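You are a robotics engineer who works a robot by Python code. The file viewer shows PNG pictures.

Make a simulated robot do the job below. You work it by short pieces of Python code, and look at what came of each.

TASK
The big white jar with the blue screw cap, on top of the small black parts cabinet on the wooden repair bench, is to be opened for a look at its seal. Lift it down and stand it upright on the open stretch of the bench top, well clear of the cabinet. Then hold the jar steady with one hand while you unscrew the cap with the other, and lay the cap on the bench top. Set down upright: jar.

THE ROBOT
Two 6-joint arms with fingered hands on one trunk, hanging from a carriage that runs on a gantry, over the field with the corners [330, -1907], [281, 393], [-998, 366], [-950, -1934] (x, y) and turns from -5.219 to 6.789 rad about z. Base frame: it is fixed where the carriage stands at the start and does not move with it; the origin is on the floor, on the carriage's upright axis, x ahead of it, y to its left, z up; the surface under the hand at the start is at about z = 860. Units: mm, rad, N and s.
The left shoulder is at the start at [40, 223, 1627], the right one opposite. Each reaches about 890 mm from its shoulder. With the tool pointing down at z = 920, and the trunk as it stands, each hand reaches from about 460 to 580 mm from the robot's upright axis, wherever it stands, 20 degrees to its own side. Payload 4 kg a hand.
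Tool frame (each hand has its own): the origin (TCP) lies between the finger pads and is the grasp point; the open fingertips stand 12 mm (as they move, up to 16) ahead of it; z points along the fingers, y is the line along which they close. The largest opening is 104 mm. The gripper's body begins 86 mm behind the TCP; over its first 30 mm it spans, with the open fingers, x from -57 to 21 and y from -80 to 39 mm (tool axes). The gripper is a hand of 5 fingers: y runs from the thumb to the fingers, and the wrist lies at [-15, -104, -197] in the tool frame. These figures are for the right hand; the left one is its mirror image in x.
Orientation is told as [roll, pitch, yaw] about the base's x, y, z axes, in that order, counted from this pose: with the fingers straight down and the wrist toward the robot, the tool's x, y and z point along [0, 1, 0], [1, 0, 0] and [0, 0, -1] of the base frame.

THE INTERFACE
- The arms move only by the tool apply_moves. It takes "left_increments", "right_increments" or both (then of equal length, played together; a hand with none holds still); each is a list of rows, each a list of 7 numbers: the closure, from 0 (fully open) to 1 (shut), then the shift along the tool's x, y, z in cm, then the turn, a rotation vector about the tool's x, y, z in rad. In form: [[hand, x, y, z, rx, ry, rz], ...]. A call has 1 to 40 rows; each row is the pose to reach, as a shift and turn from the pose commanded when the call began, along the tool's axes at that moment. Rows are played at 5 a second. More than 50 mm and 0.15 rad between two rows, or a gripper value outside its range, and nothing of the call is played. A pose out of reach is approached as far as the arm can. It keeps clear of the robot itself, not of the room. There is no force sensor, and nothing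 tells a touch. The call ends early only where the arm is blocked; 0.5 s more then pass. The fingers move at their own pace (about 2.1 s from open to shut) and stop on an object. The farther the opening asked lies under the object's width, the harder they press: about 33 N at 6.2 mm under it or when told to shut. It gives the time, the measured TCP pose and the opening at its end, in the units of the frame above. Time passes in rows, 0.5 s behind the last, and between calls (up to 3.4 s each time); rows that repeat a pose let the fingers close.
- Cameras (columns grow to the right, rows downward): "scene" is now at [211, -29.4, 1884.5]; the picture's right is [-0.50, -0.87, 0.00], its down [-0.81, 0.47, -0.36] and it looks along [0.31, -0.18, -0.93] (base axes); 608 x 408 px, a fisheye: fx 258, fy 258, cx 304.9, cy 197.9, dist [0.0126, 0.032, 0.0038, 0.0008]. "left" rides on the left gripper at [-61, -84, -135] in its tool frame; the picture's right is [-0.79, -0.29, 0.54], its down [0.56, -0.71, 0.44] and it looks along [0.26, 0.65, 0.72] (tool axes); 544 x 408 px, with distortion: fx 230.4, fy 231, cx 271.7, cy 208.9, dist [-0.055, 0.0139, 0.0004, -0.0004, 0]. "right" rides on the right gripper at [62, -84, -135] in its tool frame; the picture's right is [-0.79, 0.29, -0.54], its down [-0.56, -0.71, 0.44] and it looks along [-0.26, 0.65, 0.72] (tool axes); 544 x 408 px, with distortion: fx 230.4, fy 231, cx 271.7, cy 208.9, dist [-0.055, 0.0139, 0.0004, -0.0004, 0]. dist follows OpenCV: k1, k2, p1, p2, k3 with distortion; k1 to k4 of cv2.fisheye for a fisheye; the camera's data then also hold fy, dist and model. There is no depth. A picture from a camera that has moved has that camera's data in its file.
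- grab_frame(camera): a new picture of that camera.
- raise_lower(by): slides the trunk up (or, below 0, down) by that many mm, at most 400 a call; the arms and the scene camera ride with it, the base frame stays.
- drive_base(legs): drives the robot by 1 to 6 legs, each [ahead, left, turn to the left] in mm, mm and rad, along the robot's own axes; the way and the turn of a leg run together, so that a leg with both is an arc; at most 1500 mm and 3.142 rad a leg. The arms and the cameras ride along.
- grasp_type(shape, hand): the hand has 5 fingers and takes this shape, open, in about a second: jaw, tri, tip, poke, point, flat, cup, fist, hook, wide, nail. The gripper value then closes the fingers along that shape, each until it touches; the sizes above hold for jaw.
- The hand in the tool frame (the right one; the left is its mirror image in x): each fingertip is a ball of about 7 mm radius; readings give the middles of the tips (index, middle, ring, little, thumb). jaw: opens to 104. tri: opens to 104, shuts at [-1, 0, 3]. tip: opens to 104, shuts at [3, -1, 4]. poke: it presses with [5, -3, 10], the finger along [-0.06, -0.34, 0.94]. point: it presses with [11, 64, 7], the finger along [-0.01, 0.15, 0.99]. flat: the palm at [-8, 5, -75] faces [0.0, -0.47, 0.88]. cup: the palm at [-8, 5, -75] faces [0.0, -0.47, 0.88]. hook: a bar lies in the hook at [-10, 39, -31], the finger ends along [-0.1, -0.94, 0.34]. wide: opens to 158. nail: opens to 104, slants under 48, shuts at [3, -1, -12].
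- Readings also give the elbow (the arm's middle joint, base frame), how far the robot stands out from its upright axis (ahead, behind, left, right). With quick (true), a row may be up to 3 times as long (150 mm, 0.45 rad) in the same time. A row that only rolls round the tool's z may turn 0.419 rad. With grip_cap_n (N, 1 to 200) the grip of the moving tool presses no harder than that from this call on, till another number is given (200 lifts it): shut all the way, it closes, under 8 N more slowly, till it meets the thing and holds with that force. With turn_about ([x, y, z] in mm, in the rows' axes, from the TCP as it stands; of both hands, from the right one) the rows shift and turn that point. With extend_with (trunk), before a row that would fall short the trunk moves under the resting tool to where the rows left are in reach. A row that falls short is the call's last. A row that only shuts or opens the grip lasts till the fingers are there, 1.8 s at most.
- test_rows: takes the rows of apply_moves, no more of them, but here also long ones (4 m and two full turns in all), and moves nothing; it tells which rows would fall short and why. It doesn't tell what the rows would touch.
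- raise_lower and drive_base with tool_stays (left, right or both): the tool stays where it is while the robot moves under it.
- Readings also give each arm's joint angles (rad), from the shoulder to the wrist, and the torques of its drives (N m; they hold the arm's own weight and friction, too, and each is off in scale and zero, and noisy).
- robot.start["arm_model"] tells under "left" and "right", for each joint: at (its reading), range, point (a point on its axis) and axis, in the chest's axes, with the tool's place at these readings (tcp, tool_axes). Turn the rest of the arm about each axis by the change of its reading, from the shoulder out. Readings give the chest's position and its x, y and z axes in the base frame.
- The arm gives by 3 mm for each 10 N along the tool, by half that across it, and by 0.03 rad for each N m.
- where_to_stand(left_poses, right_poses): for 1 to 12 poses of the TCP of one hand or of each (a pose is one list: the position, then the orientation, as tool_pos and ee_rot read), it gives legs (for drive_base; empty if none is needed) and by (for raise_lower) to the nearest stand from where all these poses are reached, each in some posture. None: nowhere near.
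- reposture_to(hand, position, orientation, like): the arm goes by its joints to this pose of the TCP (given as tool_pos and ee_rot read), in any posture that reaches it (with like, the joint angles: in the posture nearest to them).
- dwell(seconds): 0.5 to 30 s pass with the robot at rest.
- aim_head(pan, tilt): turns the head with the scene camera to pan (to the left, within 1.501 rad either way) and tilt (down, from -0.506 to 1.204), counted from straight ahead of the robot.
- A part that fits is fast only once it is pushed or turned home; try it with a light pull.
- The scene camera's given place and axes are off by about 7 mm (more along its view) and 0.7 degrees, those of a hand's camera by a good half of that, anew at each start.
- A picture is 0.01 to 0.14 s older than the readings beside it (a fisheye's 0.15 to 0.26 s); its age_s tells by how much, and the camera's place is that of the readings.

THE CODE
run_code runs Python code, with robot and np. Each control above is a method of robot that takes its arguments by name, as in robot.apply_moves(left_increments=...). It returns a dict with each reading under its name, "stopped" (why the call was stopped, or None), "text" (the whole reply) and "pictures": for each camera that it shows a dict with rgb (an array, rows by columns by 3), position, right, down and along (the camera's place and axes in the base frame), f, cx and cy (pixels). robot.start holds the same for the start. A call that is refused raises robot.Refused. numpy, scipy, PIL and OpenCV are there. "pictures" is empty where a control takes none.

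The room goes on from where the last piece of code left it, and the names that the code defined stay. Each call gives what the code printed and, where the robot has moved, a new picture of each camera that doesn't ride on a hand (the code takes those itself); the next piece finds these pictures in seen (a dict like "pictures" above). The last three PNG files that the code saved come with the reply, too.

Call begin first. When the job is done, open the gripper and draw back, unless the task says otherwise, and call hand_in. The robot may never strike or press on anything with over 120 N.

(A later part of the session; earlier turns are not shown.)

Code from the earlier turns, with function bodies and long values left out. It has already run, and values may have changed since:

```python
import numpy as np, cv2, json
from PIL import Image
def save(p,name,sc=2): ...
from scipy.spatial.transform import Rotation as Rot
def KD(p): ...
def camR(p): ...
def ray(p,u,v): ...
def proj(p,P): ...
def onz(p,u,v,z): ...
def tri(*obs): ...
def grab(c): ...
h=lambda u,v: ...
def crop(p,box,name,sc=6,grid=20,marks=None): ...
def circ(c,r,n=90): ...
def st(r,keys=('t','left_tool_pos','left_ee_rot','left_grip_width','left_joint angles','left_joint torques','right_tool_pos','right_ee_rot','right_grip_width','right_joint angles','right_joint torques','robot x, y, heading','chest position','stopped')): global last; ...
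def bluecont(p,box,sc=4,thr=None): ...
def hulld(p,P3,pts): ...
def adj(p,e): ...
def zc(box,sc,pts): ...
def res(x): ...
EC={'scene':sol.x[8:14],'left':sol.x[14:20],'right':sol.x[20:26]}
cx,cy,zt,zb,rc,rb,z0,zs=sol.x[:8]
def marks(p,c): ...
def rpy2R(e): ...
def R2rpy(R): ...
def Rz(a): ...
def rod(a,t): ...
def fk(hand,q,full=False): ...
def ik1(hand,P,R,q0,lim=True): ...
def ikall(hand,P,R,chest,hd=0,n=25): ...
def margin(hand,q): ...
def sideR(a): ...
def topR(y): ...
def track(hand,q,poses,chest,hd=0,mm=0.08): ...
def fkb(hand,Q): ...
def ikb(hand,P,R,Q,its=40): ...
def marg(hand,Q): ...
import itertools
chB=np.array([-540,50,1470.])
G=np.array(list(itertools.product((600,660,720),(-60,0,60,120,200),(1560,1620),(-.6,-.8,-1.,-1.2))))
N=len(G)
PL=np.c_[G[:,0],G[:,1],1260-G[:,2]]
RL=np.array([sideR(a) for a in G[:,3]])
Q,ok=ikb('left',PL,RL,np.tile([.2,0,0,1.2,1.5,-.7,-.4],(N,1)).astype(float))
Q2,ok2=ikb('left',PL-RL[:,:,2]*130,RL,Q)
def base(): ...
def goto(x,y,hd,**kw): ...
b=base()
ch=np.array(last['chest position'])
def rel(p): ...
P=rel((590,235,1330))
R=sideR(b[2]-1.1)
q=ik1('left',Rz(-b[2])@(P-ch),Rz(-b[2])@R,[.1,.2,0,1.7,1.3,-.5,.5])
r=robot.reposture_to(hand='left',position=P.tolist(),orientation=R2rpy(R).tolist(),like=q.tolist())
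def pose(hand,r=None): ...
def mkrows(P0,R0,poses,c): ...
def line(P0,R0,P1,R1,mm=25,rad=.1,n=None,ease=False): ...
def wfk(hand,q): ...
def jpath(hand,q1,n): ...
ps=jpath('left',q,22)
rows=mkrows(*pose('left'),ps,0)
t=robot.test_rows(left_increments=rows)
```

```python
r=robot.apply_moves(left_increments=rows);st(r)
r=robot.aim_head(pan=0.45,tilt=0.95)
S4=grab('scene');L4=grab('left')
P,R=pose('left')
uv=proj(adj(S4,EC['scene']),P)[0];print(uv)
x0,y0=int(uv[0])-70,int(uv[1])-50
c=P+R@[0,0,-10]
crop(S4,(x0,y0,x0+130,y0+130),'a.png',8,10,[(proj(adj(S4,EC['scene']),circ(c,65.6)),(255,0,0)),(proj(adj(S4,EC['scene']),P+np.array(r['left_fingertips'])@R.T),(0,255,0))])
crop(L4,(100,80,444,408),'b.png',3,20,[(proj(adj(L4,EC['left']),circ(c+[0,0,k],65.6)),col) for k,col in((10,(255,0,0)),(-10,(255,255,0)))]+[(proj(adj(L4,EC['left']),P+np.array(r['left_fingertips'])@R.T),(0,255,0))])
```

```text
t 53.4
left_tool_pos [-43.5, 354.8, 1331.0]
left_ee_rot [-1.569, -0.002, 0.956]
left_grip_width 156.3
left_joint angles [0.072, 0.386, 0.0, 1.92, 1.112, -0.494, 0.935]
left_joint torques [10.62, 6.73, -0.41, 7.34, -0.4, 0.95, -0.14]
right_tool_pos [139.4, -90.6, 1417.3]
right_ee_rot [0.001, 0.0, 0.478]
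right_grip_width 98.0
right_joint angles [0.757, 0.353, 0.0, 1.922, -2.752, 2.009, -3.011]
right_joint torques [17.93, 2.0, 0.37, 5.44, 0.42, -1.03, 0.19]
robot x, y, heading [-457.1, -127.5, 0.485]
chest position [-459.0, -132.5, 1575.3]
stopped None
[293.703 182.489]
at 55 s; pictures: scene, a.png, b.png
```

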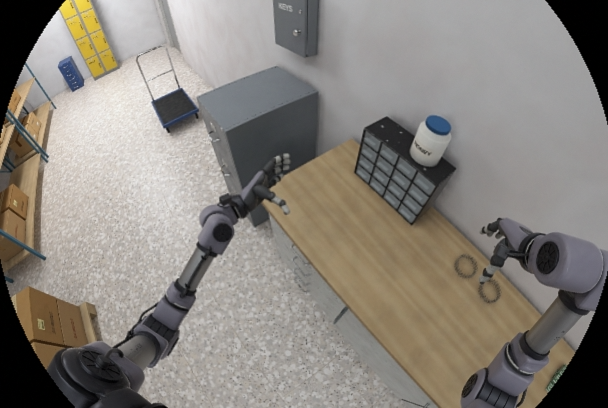

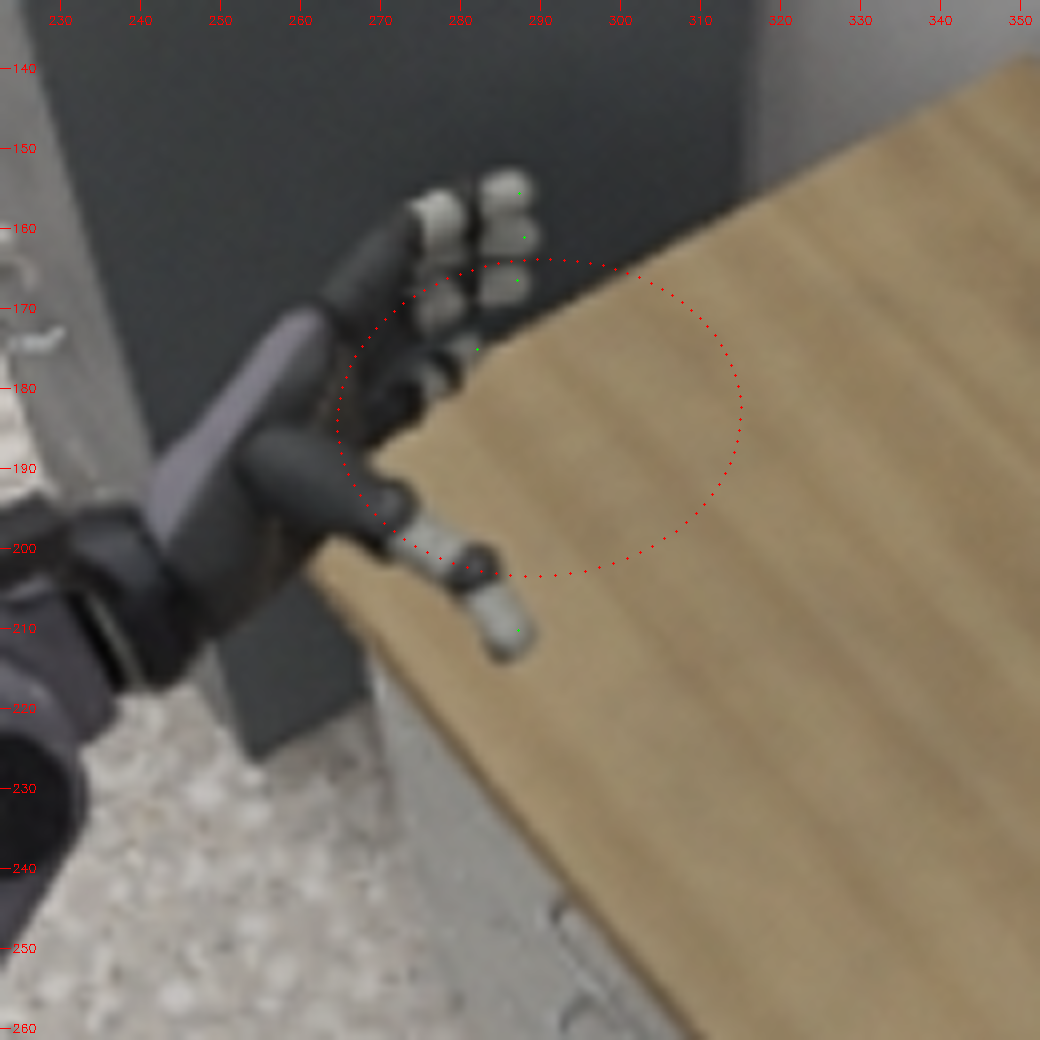

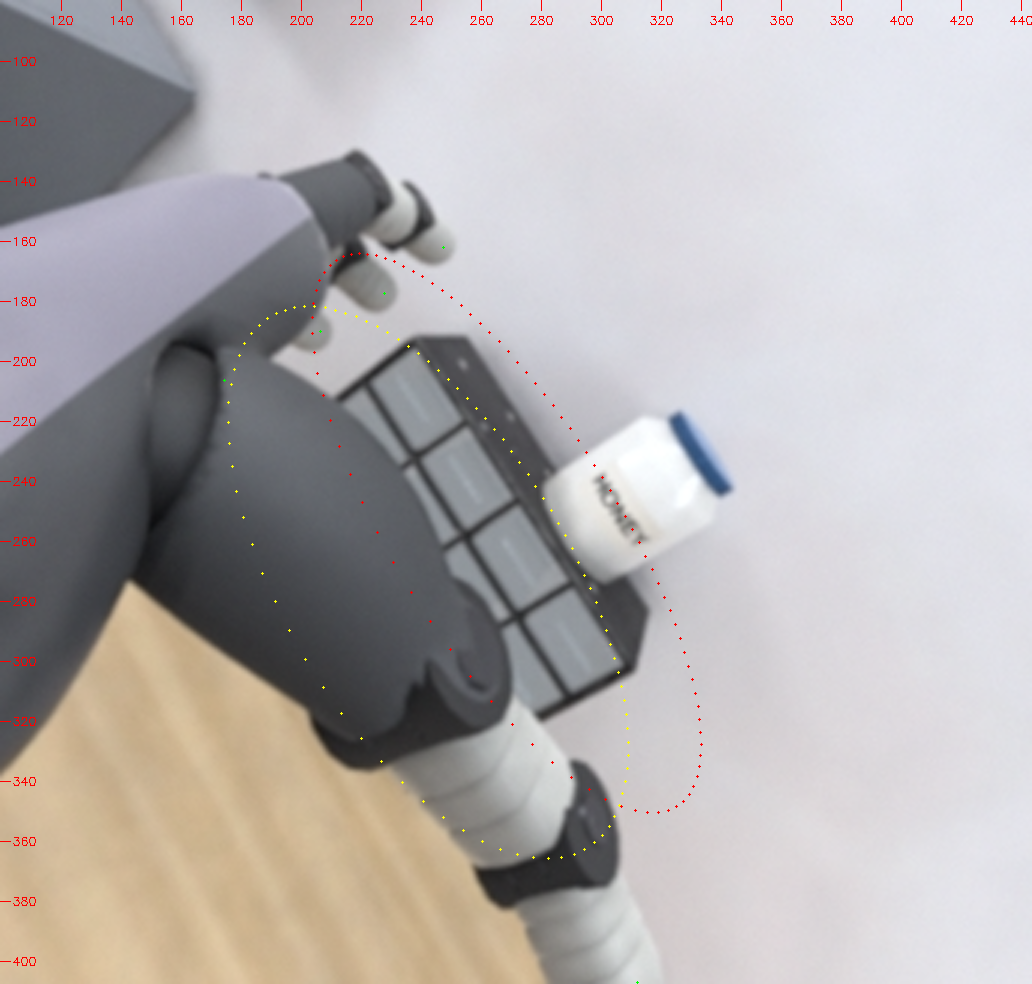

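```python
def rectify(p,O,ex,ey,rx,ry,sc=5):
    xs=np.arange(rx[0],rx[1],1/sc);ys=np.arange(ry[1],ry[0],-1/sc)
    X,Y=np.meshgrid(xs,ys);P=np.array(O)+X.reshape(-1,1)*np.array(ex)+Y.reshape(-1,1)*np.array(ey)
    uv=proj(p,P).astype(np.float32)
    im=cv2.remap(p['rgb'],uv[:,0].reshape(X.shape),uv[:,1].reshape(X.shape),cv2.INTER_CUBIC).copy()
    f=lambda x,y:(int((x-rx[0])*sc),int((ry[1]-y)*sc))
    for x in range(int(np.ceil(rx[0]/20))*20,int(rx[1]),20):
        cv2.putText(im,str(x),(f(x,0)[0]-10,12),0,.4,(255,0,0),1)
        for y in range(int(np.ceil(ry[0]/20))*20,int(ry[1]),20): cv2.drawMarker(im,f(x,y),(255,0,0),0,5)
    for y in range(int(np.ceil(ry[0]/20))*20,int(ry[1]),20): cv2.putText(im,str(y),(2,f(0,y)[1]+4),0,.4,(255,0,0),1)
    return im,f
P0,R0=pose('left');Ppre,Rpre=P0.copy(),R0.copy()
P1=rel((540,235,1450))
d=np.array(S4['position'])-P1;d/=np.linalg.norm(d)
ax=np.cross(-R0[:,0],d);R1=Rot.from_rotvec(ax/np.linalg.norm(ax)*np.arcsin(np.linalg.norm(ax))).as_matrix()@R0
ps=line(P0,R0,P1,R1,25,.08);rows=mkrows(P0,R0,ps,0)
print(robot.test_rows(left_increments=rows)['text'])
```

```text
every row is in reach
left fingertips at the last pose, as now bent (base frame): [[-70.0, 382.0, 1519.0], [-60.0, 397.0, 1502.0], [-56.0, 413.0, 1485.0], [-66.0, 431.0, 1460.0], [-139.0, 291.0, 1393.0]]
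at 57 s; pictures: scene
```

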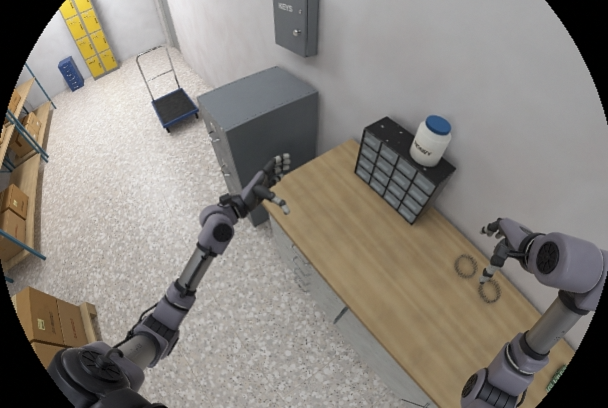

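```python
r=robot.apply_moves(left_increments=rows);st(r)
r=robot.aim_head(pan=0.45,tilt=0.8)
ims=[]
for c in (0,.165):
    r=robot.apply_moves(left_increments=[[c,0,0,0,0,0,0]]*3);last=r;print(r['left_grip_width'],r['left_fingertips'])
    S=adj(grab('scene'),EC['scene']);P,R=pose('left')
    im,f=rectify(S,P,R[:,2],R[:,1],(-130,50),(-110,110),4)
    for tip in r['left_fingertips']: cv2.circle(im,f(tip[2],tip[1]),3,(0,255,0),-1)
    cv2.circle(im,f(0,0),int(65.6*4),(255,255,0),1)
    ims.append(im)
Image.fromarray(np.hstack(ims)).save('a.png')
```

```text
t 61.7
left_tool_pos [-88.6, 331.2, 1450.4]
left_ee_rot [-1.47, -0.749, 0.92]
left_grip_width 156.3
left_joint angles [0.056, 0.855, 0.0, 2.044, 2.557, -0.183, -0.663]
left_joint torques [10.51, 10.42, -0.45, 4.38, 0.14, -0.05, -0.03]
right_tool_pos [139.3, -90.6, 1417.3]
right_ee_rot [0.001, 0.0, 0.478]
right_grip_width 98.0
right_joint angles [0.759, 0.353, 0.0, 1.92, -2.752, 2.011, -3.011]
right_joint torques [17.96, 1.58, 0.43, 4.97, 0.49, -1.02, 0.22]
robot x, y, heading [-457.1, -127.5, 0.485]
chest position [-458.5, -132.4, 1574.3]
stopped None
156.3 [[-13.5, 84.2, -17.6], [10.4, 85.9, -16.7], [33.7, 86.0, -20.2], [59.0, 74.9, -35.9], [0.0, -85.1, -15.0]]
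131.5 [[-12.6, 71.9, -5.9], [9.6, 72.5, -5.5], [32.9, 72.9, -7.9], [57.2, 65.3, -25.6], [0.6, -73.2, -5.1]]
at 68 s; pictures: scene, a.png
```

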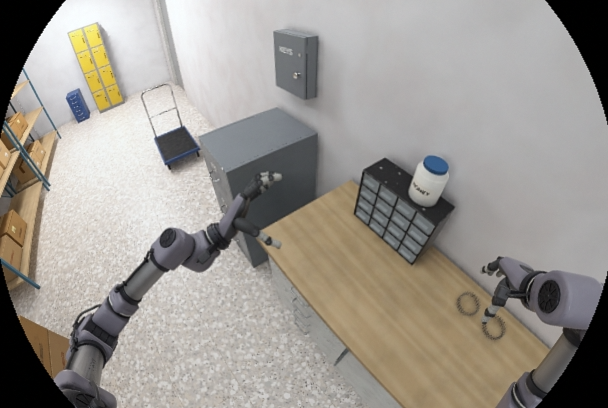

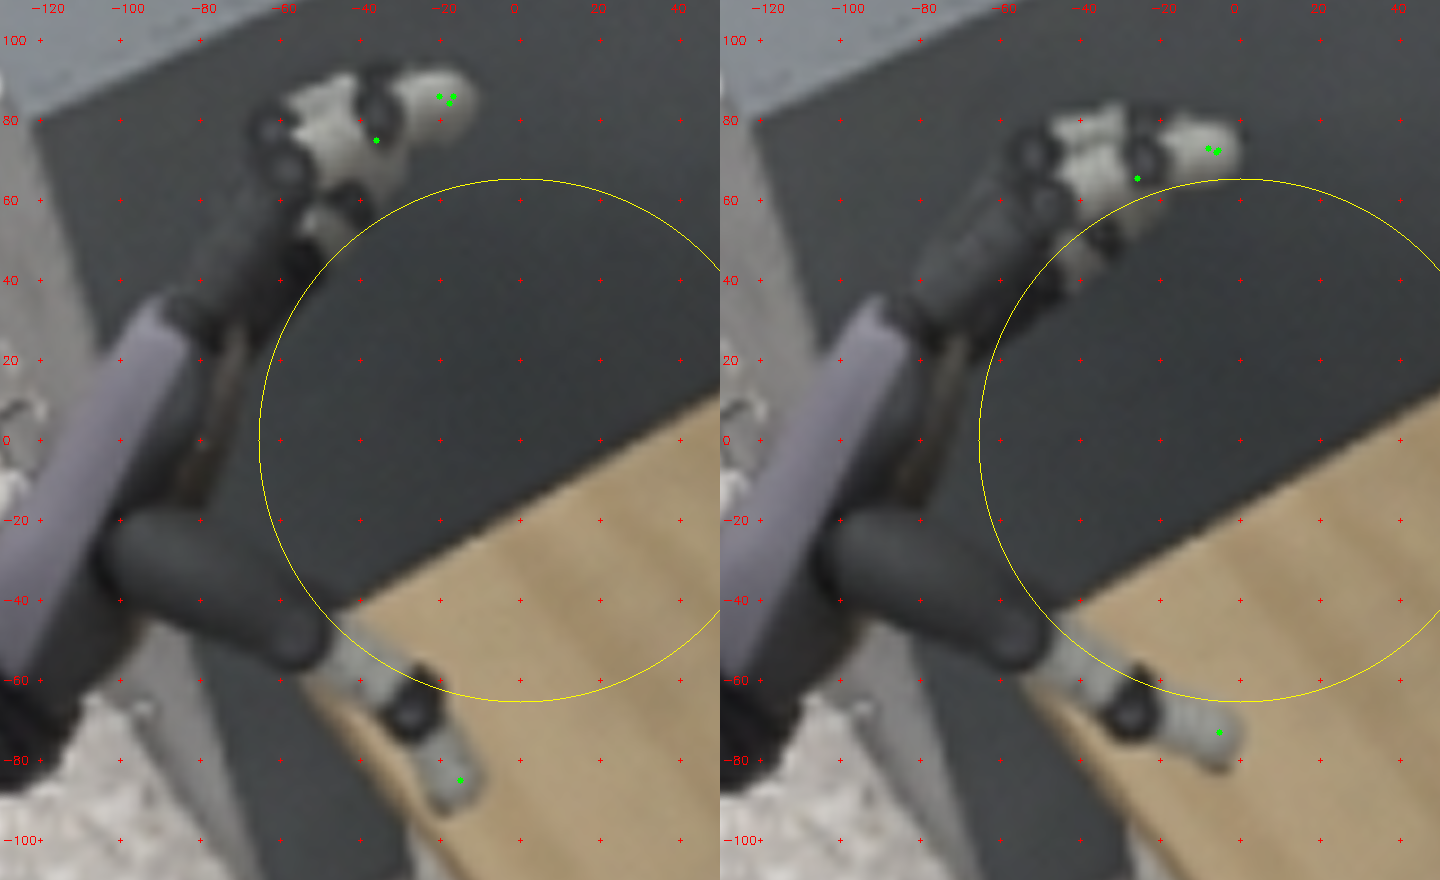

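```python
def mv(hand,P1,R1,c,mm=25,rad=.1,ease=True,test=True,n=None,start=None,**kw):
    global last
    P0,R0=start or pose(hand)
    ps=line(P0,R0,P1,R1,mm,rad,n=n,ease=ease);assert len(ps)<=40,len(ps)
    rows=mkrows(P0,R0,ps,c)
    if test:
        t=robot.test_rows(**{hand+'_increments':rows})['text']
        if not t.startswith('every row'): print('NOT MOVED:',t);return None
    r=robot.apply_moves(**{hand+'_increments':rows},**kw);last=r
    print(hand,r[hand+'_tool_pos'],r[hand+'_ee_rot'],'w',r[hand+'_grip_width'],'q',r[hand+'_joint angles'],'tau',r[hand+'_joint torques'],'chest',r['chest position'],r['stopped'])
    return r
mv('left',Ppre,Rpre,0)
hd=base()[2];ch=np.array(last['chest position'])
for p in [(340,-330,1220),(360,-330,1180),(360,-300,1150)]:
  for y in (0,.4,.8):
    q=ik1('right',Rz(-hd)@(rel(p)-ch),topR(y),last['right_joint angles']);print(p,y,q, None if q is None else round(margin('right',q),2))
```

```text
left [-44.8, 356.3, 1328.6] [-1.564, 0.001, 0.954] w 155.6 q [0.072, 0.391, 0.0, 1.92, 1.11, -0.499, 0.942] tau [10.87, 6.71, -0.49, 7.48, -0.51, 0.85, -0.08] chest [-458.7, -132.5, 1576.1] None
(340, -330, 1220) 0 [-0.425  1.469  0.     2.341 -2.506  0.933 -2.101] 0.17
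(340, -330, 1220) 0.4 None None
(340, -330, 1220) 0.8 None None
(360, -330, 1180) 0 [-0.35   1.132  0.     2.212 -2.52   1.007 -2.447] 0.3
(360, -330, 1180) 0.4 None None
(360, -330, 1180) 0.8 None None
(360, -300, 1150) 0 [-0.322  0.863  0.     2.197 -2.638  1.103 -2.619] 0.22
(360, -300, 1150) 0.4 None None
(360, -300, 1150) 0.8 None None
at 73 s; pictures: scene
```

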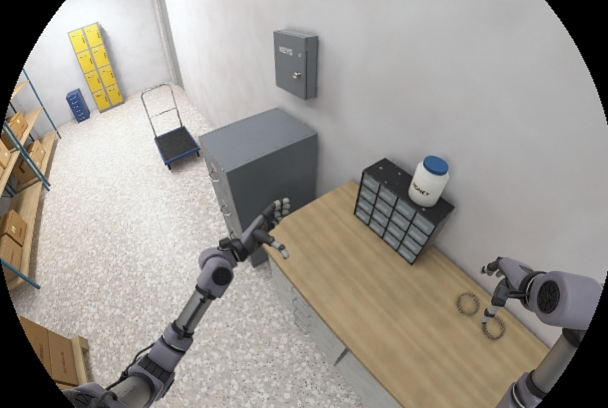

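```python
for p in [(360,-250,1180),(380,-250,1200),(400,-200,1200),(360,-200,1150),(420,-250,1230),(380,-300,1180)]:
  for y in (.8,1.1,1.4):
    q=ik1('right',Rz(-hd)@(rel(p)-ch),topR(y),[.1,0,0,1.8,-2.5,1.4,2.2])
    if q is not None:
        pts=fk('right',q,True)[2];print(p,y,q,round(margin('right',q),2),'elb',pts[3].round(),'wr',pts[5].round())
```

```text
(360, -250, 1180) 0.8 [-0.184  0.794  0.     2.044 -2.053  1.147  2.634] 0.37 elb [  26. -468. -243.] wr [ 302. -332. -199.]
(360, -250, 1180) 1.1 [-0.103  0.733  0.     1.935 -1.911  1.312  2.263] 0.58 elb [  44. -453. -257.] wr [ 330. -346. -199.]
(360, -250, 1180) 1.4 [-0.002  0.653  0.     1.832 -1.867  1.542  1.958] 0.47 elb [  70. -432. -273.] wr [ 361. -352. -199.]
(380, -250, 1200) 0.8 [-0.089  0.771  0.     2.026 -2.048  1.232  2.646] 0.36 elb [  48. -463. -249.] wr [ 322. -332. -179.]
(380, -250, 1200) 1.1 [-0.011  0.711  0.     1.913 -1.916  1.39   2.286] 0.6 elb [  68. -447. -261.] wr [ 350. -346. -179.]
(380, -250, 1200) 1.4 [ 0.087  0.631  0.     1.805 -1.874  1.609  1.983] 0.4 elb [  94. -426. -274.] wr [ 381. -352. -179.]
(400, -200, 1200) 0.8 [ 0.019  0.512  0.     2.034 -2.248  1.428  2.631] 0.37 elb [  76. -392. -299.] wr [ 342. -282. -179.]
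(400, -200, 1200) 1.1 [ 0.087  0.487  0.     1.917 -2.111  1.542  2.309] 0.47 elb [  97. -384. -300.] wr [ 370. -296. -179.]
(400, -200, 1200) 1.4 [ 0.171  0.436  0.     1.803 -2.052  1.715  2.014] 0.29 elb [ 123. -368. -302.] wr [ 401. -302. -179.]
(360, -200, 1150) 0.8 [-0.169  0.524  0.     2.048 -2.266  1.265  2.57 ] 0.43 elb [  20. -395. -299.] wr [ 302. -282. -229.]
(360, -200, 1150) 1.1 [-0.094  0.503  0.     1.94  -2.118  1.396  2.236] 0.57 elb [  42. -389. -303.] wr [ 330. -296. -229.]
(360, -200, 1150) 1.4 [-0.004  0.455  0.     1.836 -2.058  1.588  1.94 ] 0.42 elb [  69. -374. -309.] wr [ 361. -302. -229.]
(420, -250, 1230) 0.8 [ 0.088  0.695  0.     1.955 -2.066  1.384  2.635] 0.37 elb [  94. -443. -261.] wr [ 362. -332. -149.]
(420, -250, 1230) 1.1 [ 0.162  0.642  0.     1.835 -1.95   1.525  2.295] 0.48 elb [ 114. -429. -267.] wr [ 390. -346. -149.]
(420, -250, 1230) 1.4 [ 0.252  0.572  0.     1.717 -1.914  1.721  1.996] 0.29 elb [ 141. -409. -273.] wr [ 421. -352. -149.]
(380, -300, 1180) 0.8 [-0.177  0.916  0.     1.906 -1.884  1.056  2.515] 0.49 elb [  33. -496. -212.] wr [ 322. -382. -199.]
(380, -300, 1180) 1.1 [-0.079  0.835  0.     1.796 -1.775  1.267  2.144] 0.72 elb [  52. -478. -233.] wr [ 350. -396. -199.]
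(380, -300, 1180) 1.4 [ 0.037  0.746  0.     1.69  -1.766  1.521  1.847] 0.49 elb [  80. -457. -251.] wr [ 381. -402. -199.]
at 73 s; pictures: none, as the robot has not moved
```

```python
P=rel((380,-250,1200));R=topR(hd+1.1)
r=robot.reposture_to(hand='right',position=P.tolist(),orientation=R2rpy(R).tolist(),like=[-0.011,0.711,0,1.913,-1.916,1.39,2.286]);st(r)
print(r['stands out'])
r=robot.aim_head(pan=0.0,tilt=1.0);last=r
```

```text
t 80.5
left_tool_pos [-44.9, 356.1, 1328.8]
left_ee_rot [-1.564, -0.001, 0.954]
left_grip_width 155.6
left_joint angles [0.072, 0.391, 0.0, 1.92, 1.11, -0.499, 0.941]
left_joint torques [10.87, 6.39, -0.39, 7.28, -0.45, 0.93, -0.13]
right_tool_pos [-4.2, -171.5, 1198.9]
right_ee_rot [0.003, -0.002, 1.585]
right_grip_width 98.0
right_joint angles [0.002, 0.698, 0.0, 1.908, -1.922, 1.407, 2.283]
right_joint torques [9.58, 6.31, 0.7, 7.34, 1.66, -0.7, 0.29]
robot x, y, heading [-457.1, -127.5, 0.485]
chest position [-458.7, -132.6, 1576.1]
stopped None
[670.0, 94.0, 428.0, 519.0]
at 82 s; pictures: scene
```

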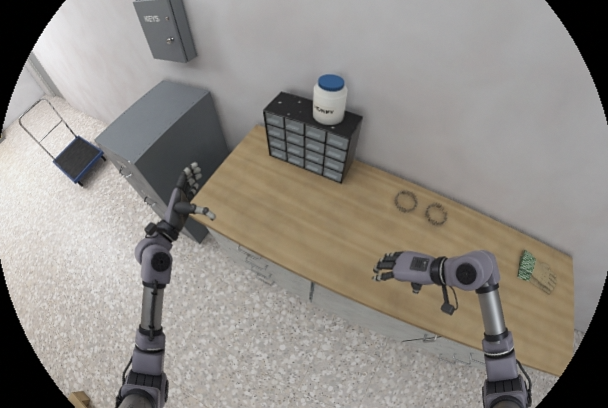

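```python
r=robot.raise_lower(by=24);last=r
r=goto(-90,-113,base()[2])
L5=grab('left');S5=grab('scene')
save(L5,'a.png')
```

```text
t 87.5
robot x, y, heading [-87.3, -124.5, 0.473]
chest position [-89.0, -120.0, 1598.4]
left_tool_pos [327.5, 367.6, 1352.6]
right_tool_pos [366.3, -159.6, 1224.1]
stopped None
at 88 s; pictures: scene, a.png
```

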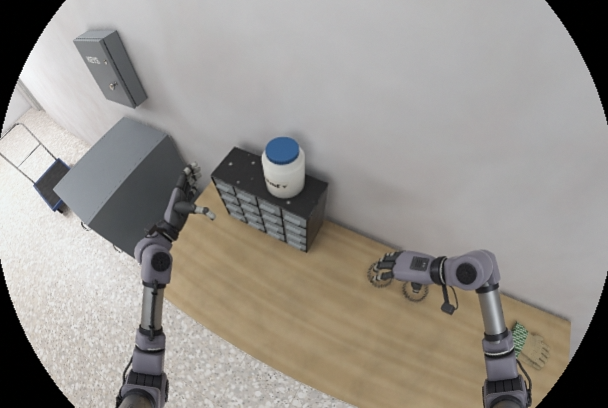

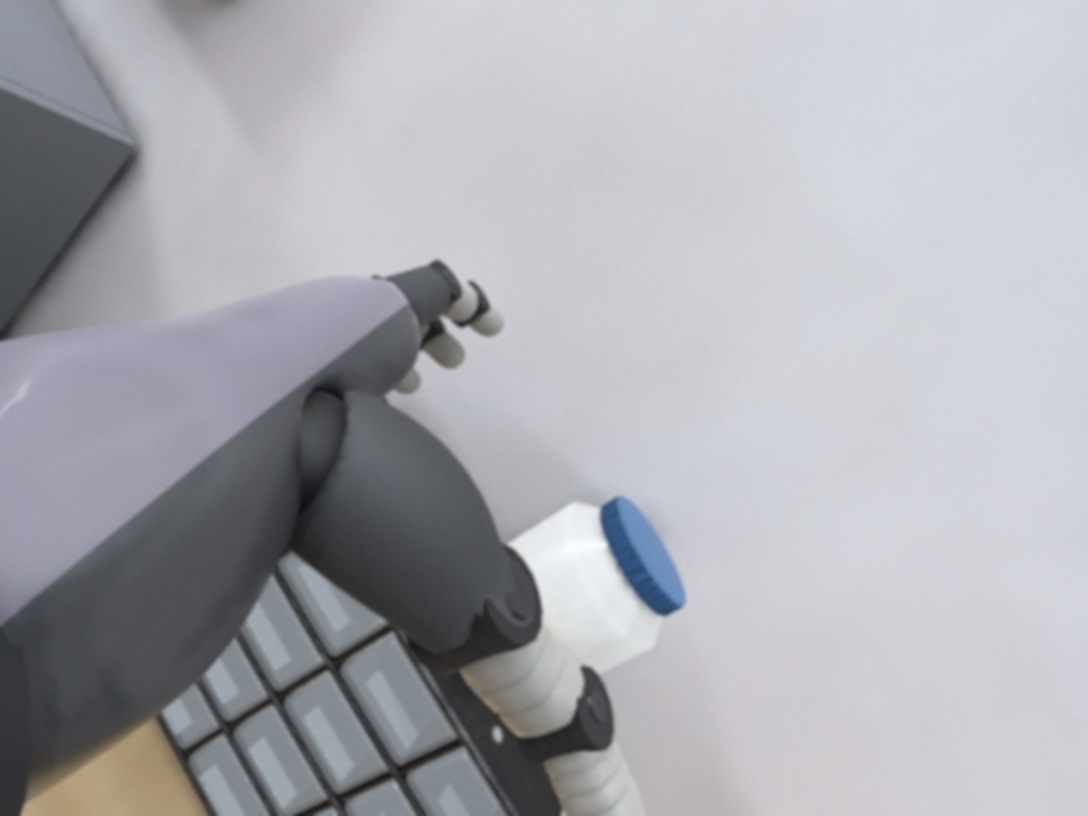

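```python
r=goto(10,-115,base()[2])
JC=np.array([549.8,283.2]);A=-0.62
Rg=sideR(A)
def gp(d,z=1260,y=0): return np.r_[JC,z]-Rg[:,2]*d-Rg[:,1]*y
mv('left',gp(130),Rg,0)
L6=grab('left');S6=grab('scene')
def jm(p,c,J=None,zbase=1160):
    J=JC if J is None else J
    q=adj(p,EC[c]);return [(proj(q,circ((*J,zbase+z),r_)),col) for z,r_,col in [(167.2,rc,(255,0,0)),(152.3,rc,(255,255,0)),(0,rb,(0,255,0)),(129,rb,(255,0,255))]]
crop(L6,(150,100,450,400),'a.png',3.5,20,jm(L6,'left'))
crop(S6,(180,130,340,290),'b.png',6,20,jm(S6,'scene'))
```

```text
t 91.2
robot x, y, heading [9.3, -106.8, 0.476]
chest position [9.3, -109.3, 1597.9]
left_tool_pos [425.5, 377.2, 1353.5]
right_tool_pos [463.5, -150.0, 1223.6]
stopped None
left [442.2, 358.7, 1258.8] [-1.569, -0.003, 0.952] w 155.6 q [0.08, 0.293, 0.0, 1.682, 1.466, -0.454, 0.438] tau [11.65, 4.67, -0.36, 7.72, -0.06, 0.39, -0.08] chest [9.5, -109.3, 1597.9] None
at 93 s; pictures: scene, a.png, b.png
```

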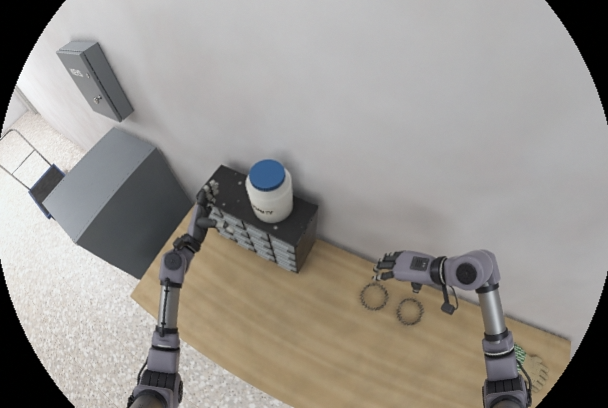

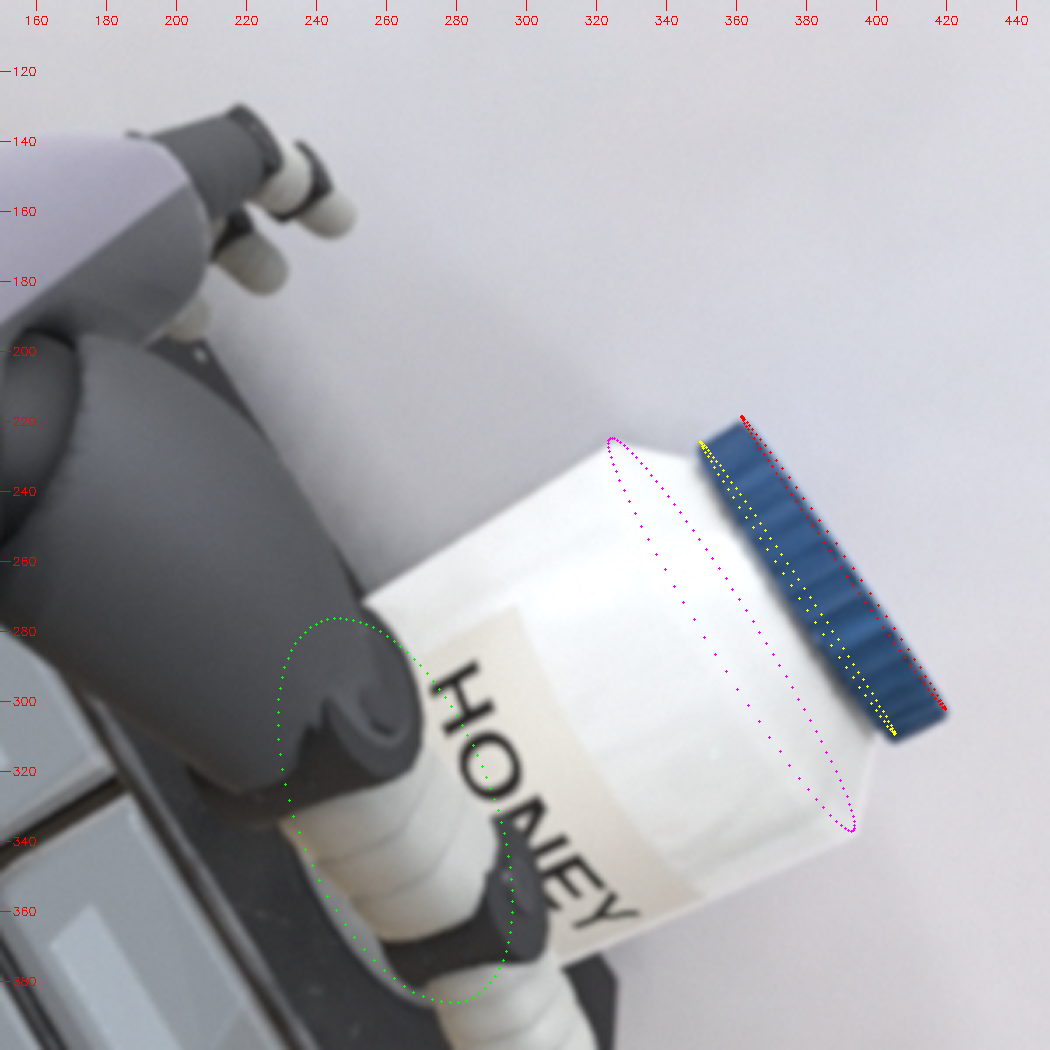

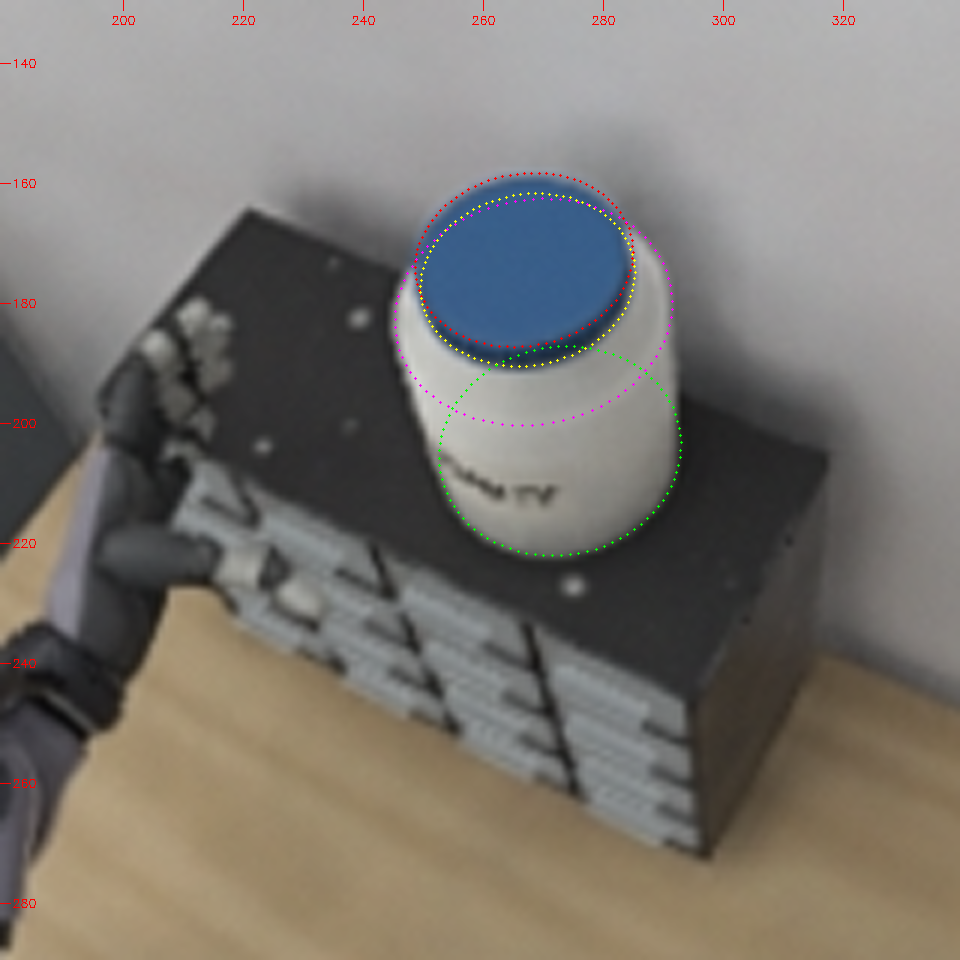

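```python
JC=np.array([548.7,281.7])
mv('left',gp(45,y=1.5),Rg,0,mm=15)
L7=grab('left');S7=grab('scene')
crop(L7,(150,60,490,400),'a.png',3,20,jm(L7,'left'))
crop(S7,(200,140,320,260),'b.png',8,20,jm(S7,'scene'))
print(last['left_fingertips'])
```

```text
left [512.5, 307.1, 1260.9] [-1.576, 0.002, 0.951] w 155.6 q [0.188, 0.054, 0.0, 1.597, 1.213, -0.492, 0.468] tau [13.59, 0.5, -0.45, 7.67, -0.02, 0.52, -0.19] chest [9.5, -109.3, 1597.9] None
[[-13.2, 83.9, -16.7], [9.5, 86.1, -15.8], [34.0, 85.9, -19.3], [59.8, 78.4, -39.7], [0.0, -84.6, -14.8]]
at 98 s; pictures: scene, a.png, b.png
```

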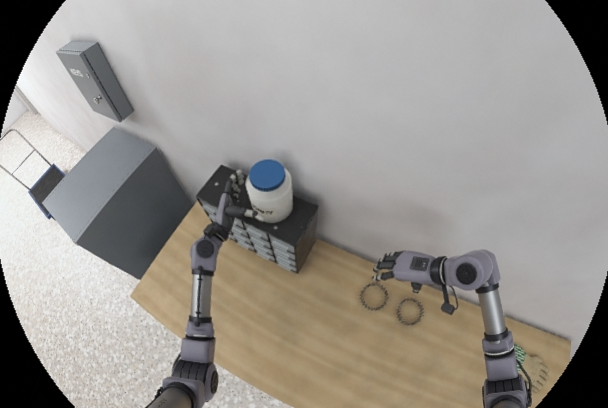

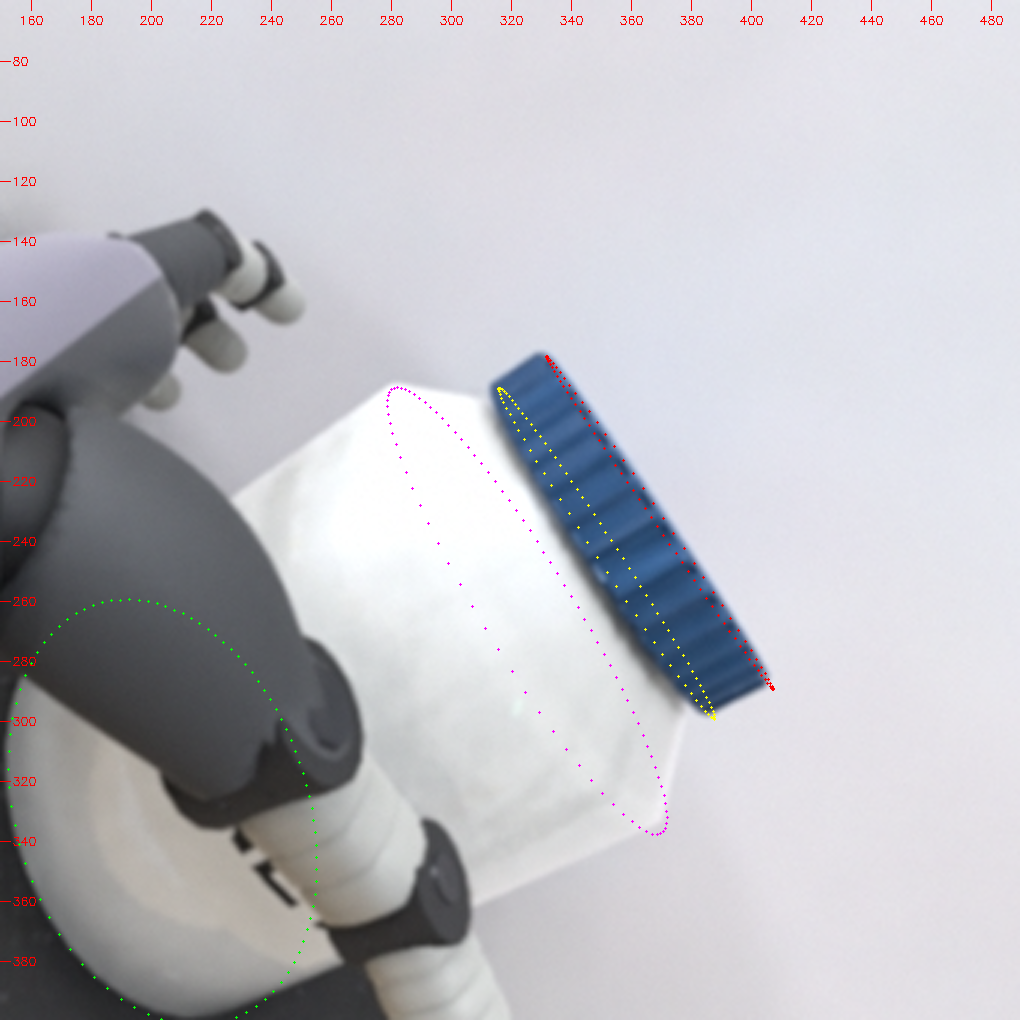

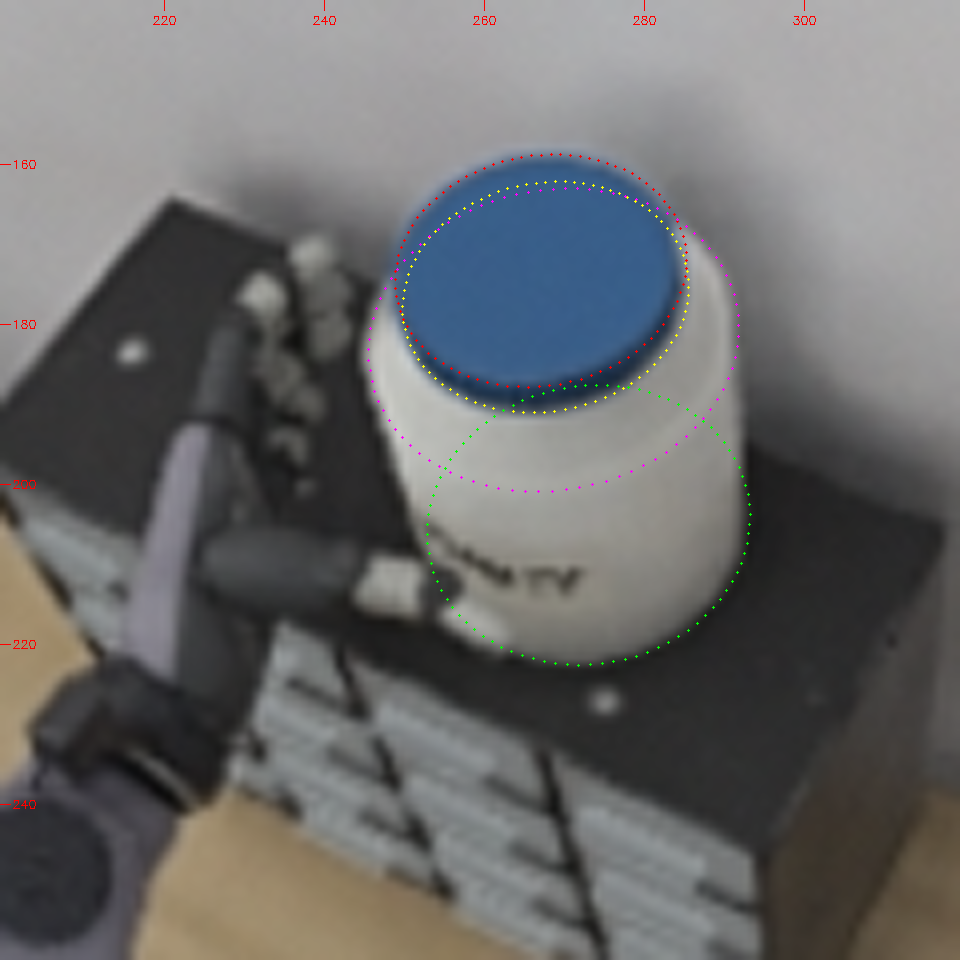

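```python
JC=np.array([549.4,282.6])
mv('left',gp(7,y=1.5),Rg,0,mm=6)
L8=grab('left');S8=grab('scene')
crop(L8,(120,60,460,400),'a.png',3,20,jm(L8,'left'))
crop(S8,(200,140,320,260),'b.png',8,20,jm(S8,'scene'))
print(last['left_fingertips'])
```

```text
left [543.1, 284.7, 1259.5] [-1.567, 0.0, 0.949] w 156.5 q [0.243, -0.033, 0.0, 1.525, 1.148, -0.489, 0.433] tau [13.68, -0.95, -0.46, 8.32, -0.02, 0.48, -0.18] chest [9.5, -109.3, 1597.9] None
[[-13.2, 83.9, -16.7], [9.5, 86.1, -15.8], [34.0, 85.9, -19.3], [59.8, 78.4, -39.7], [0.0, -84.6, -14.8]]
at 103 s; pictures: scene, a.png, b.png
```

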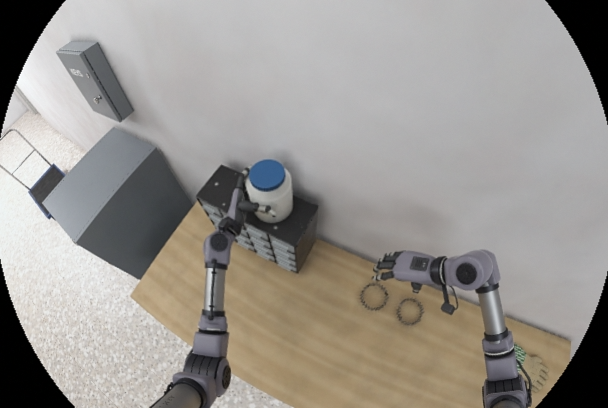

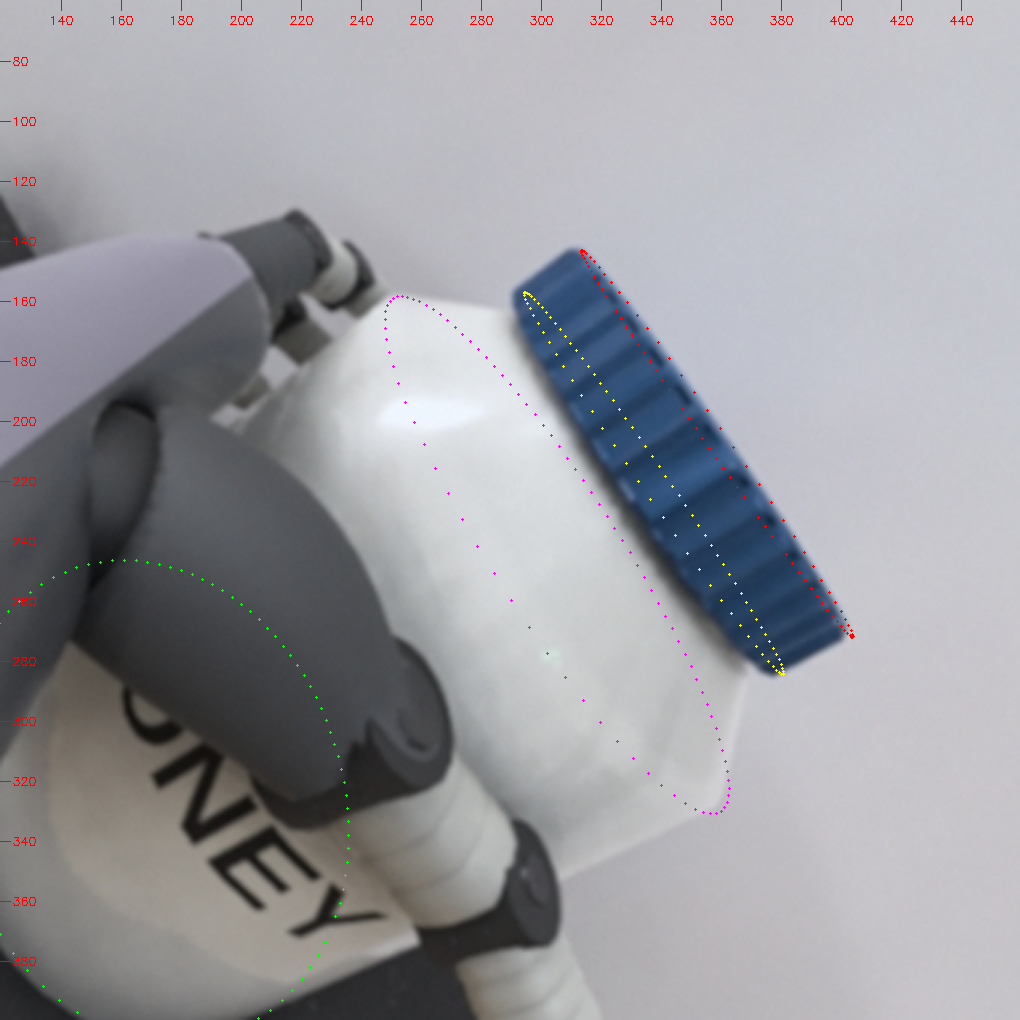

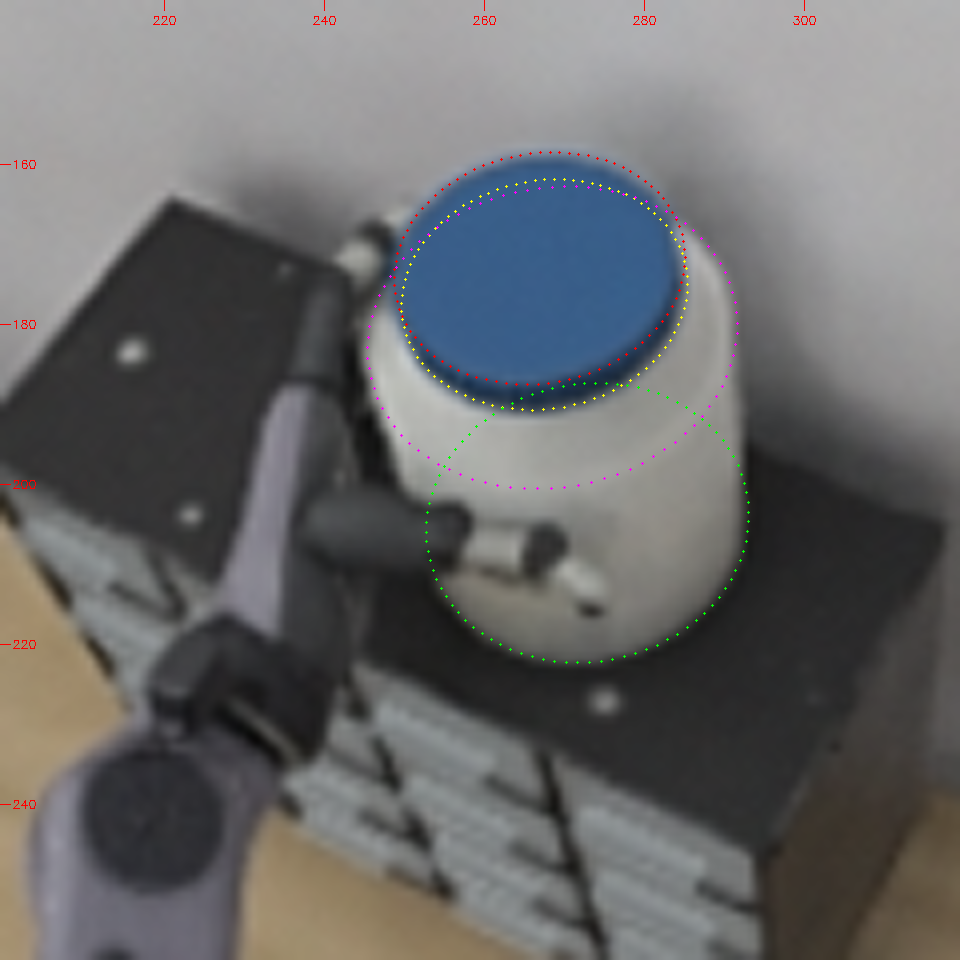

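```python
def grip(hand,cs,**kw):
    global last
    r=robot.apply_moves(**{hand+'_increments':[[float(c),0,0,0,0,0,0] for c in cs]},**kw);last=r
    print(hand,'w',r[hand+'_grip_width'],r[hand+'_fingertips'],r[hand+'_tool_pos'],r[hand+'_ee_rot'],'tau',r[hand+'_joint torques'],r['stopped']);return r
def avgtau(hand,n=8):
    T=[]
    for i in range(n): T.append(robot.dwell(seconds=0.5)[hand+'_joint torques'])
    return np.mean(T,0),np.std(T,0)
tau_free=avgtau('left');print(tau_free)
grip('left',[.05,.1,.13,.16,.16])
grip('left',[.19,.22,.25,.25])
grip('left',[.5,1,1,1])
L9=grab('left');S9=grab('scene')
crop(L9,(120,60,460,400),'a.png',3,20,jm(L9,'left'))
crop(S9,(200,140,320,260),'b.png',8,20,jm(S9,'scene'))
```

```text
(array([13.995, -0.598, -0.415,  7.95 ,  0.046,  0.475, -0.126]), array([0.05 , 0.099, 0.055, 0.049, 0.009, 0.013, 0.005]))
left w 149.0 [[-13.1, 77.6, -11.7], [9.3, 81.6, -11.6], [32.8, 76.2, -11.0], [58.2, 69.5, -30.2], [-0.1, -81.3, -11.0]] [542.4, 285.2, 1259.5] [-1.568, -0.001, 0.952] tau [14.87, -0.29, -0.43, 7.76, -0.07, 0.83, -0.13] None
left w 145.5 [[-12.8, 77.5, -11.5], [9.4, 80.5, -10.8], [32.8, 74.6, -10.3], [58.2, 69.5, -30.2], [0.1, -80.0, -11.6]] [542.0, 285.0, 1259.3] [-1.568, 0.001, 0.952] tau [15.24, -0.39, -0.44, 7.89, -0.1, 0.93, -0.12] None
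left w 145.4 [[-12.8, 77.5, -11.5], [9.4, 80.5, -10.8], [32.8, 74.6, -10.3], [58.2, 69.5, -30.2], [0.1, -80.0, -11.6]] [542.0, 285.1, 1259.4] [-1.568, 0.002, 0.951] tau [15.12, -0.32, -0.51, 7.78, -0.08, 0.93, -0.11] None
at 152 s; pictures: scene, a.png, b.png
```

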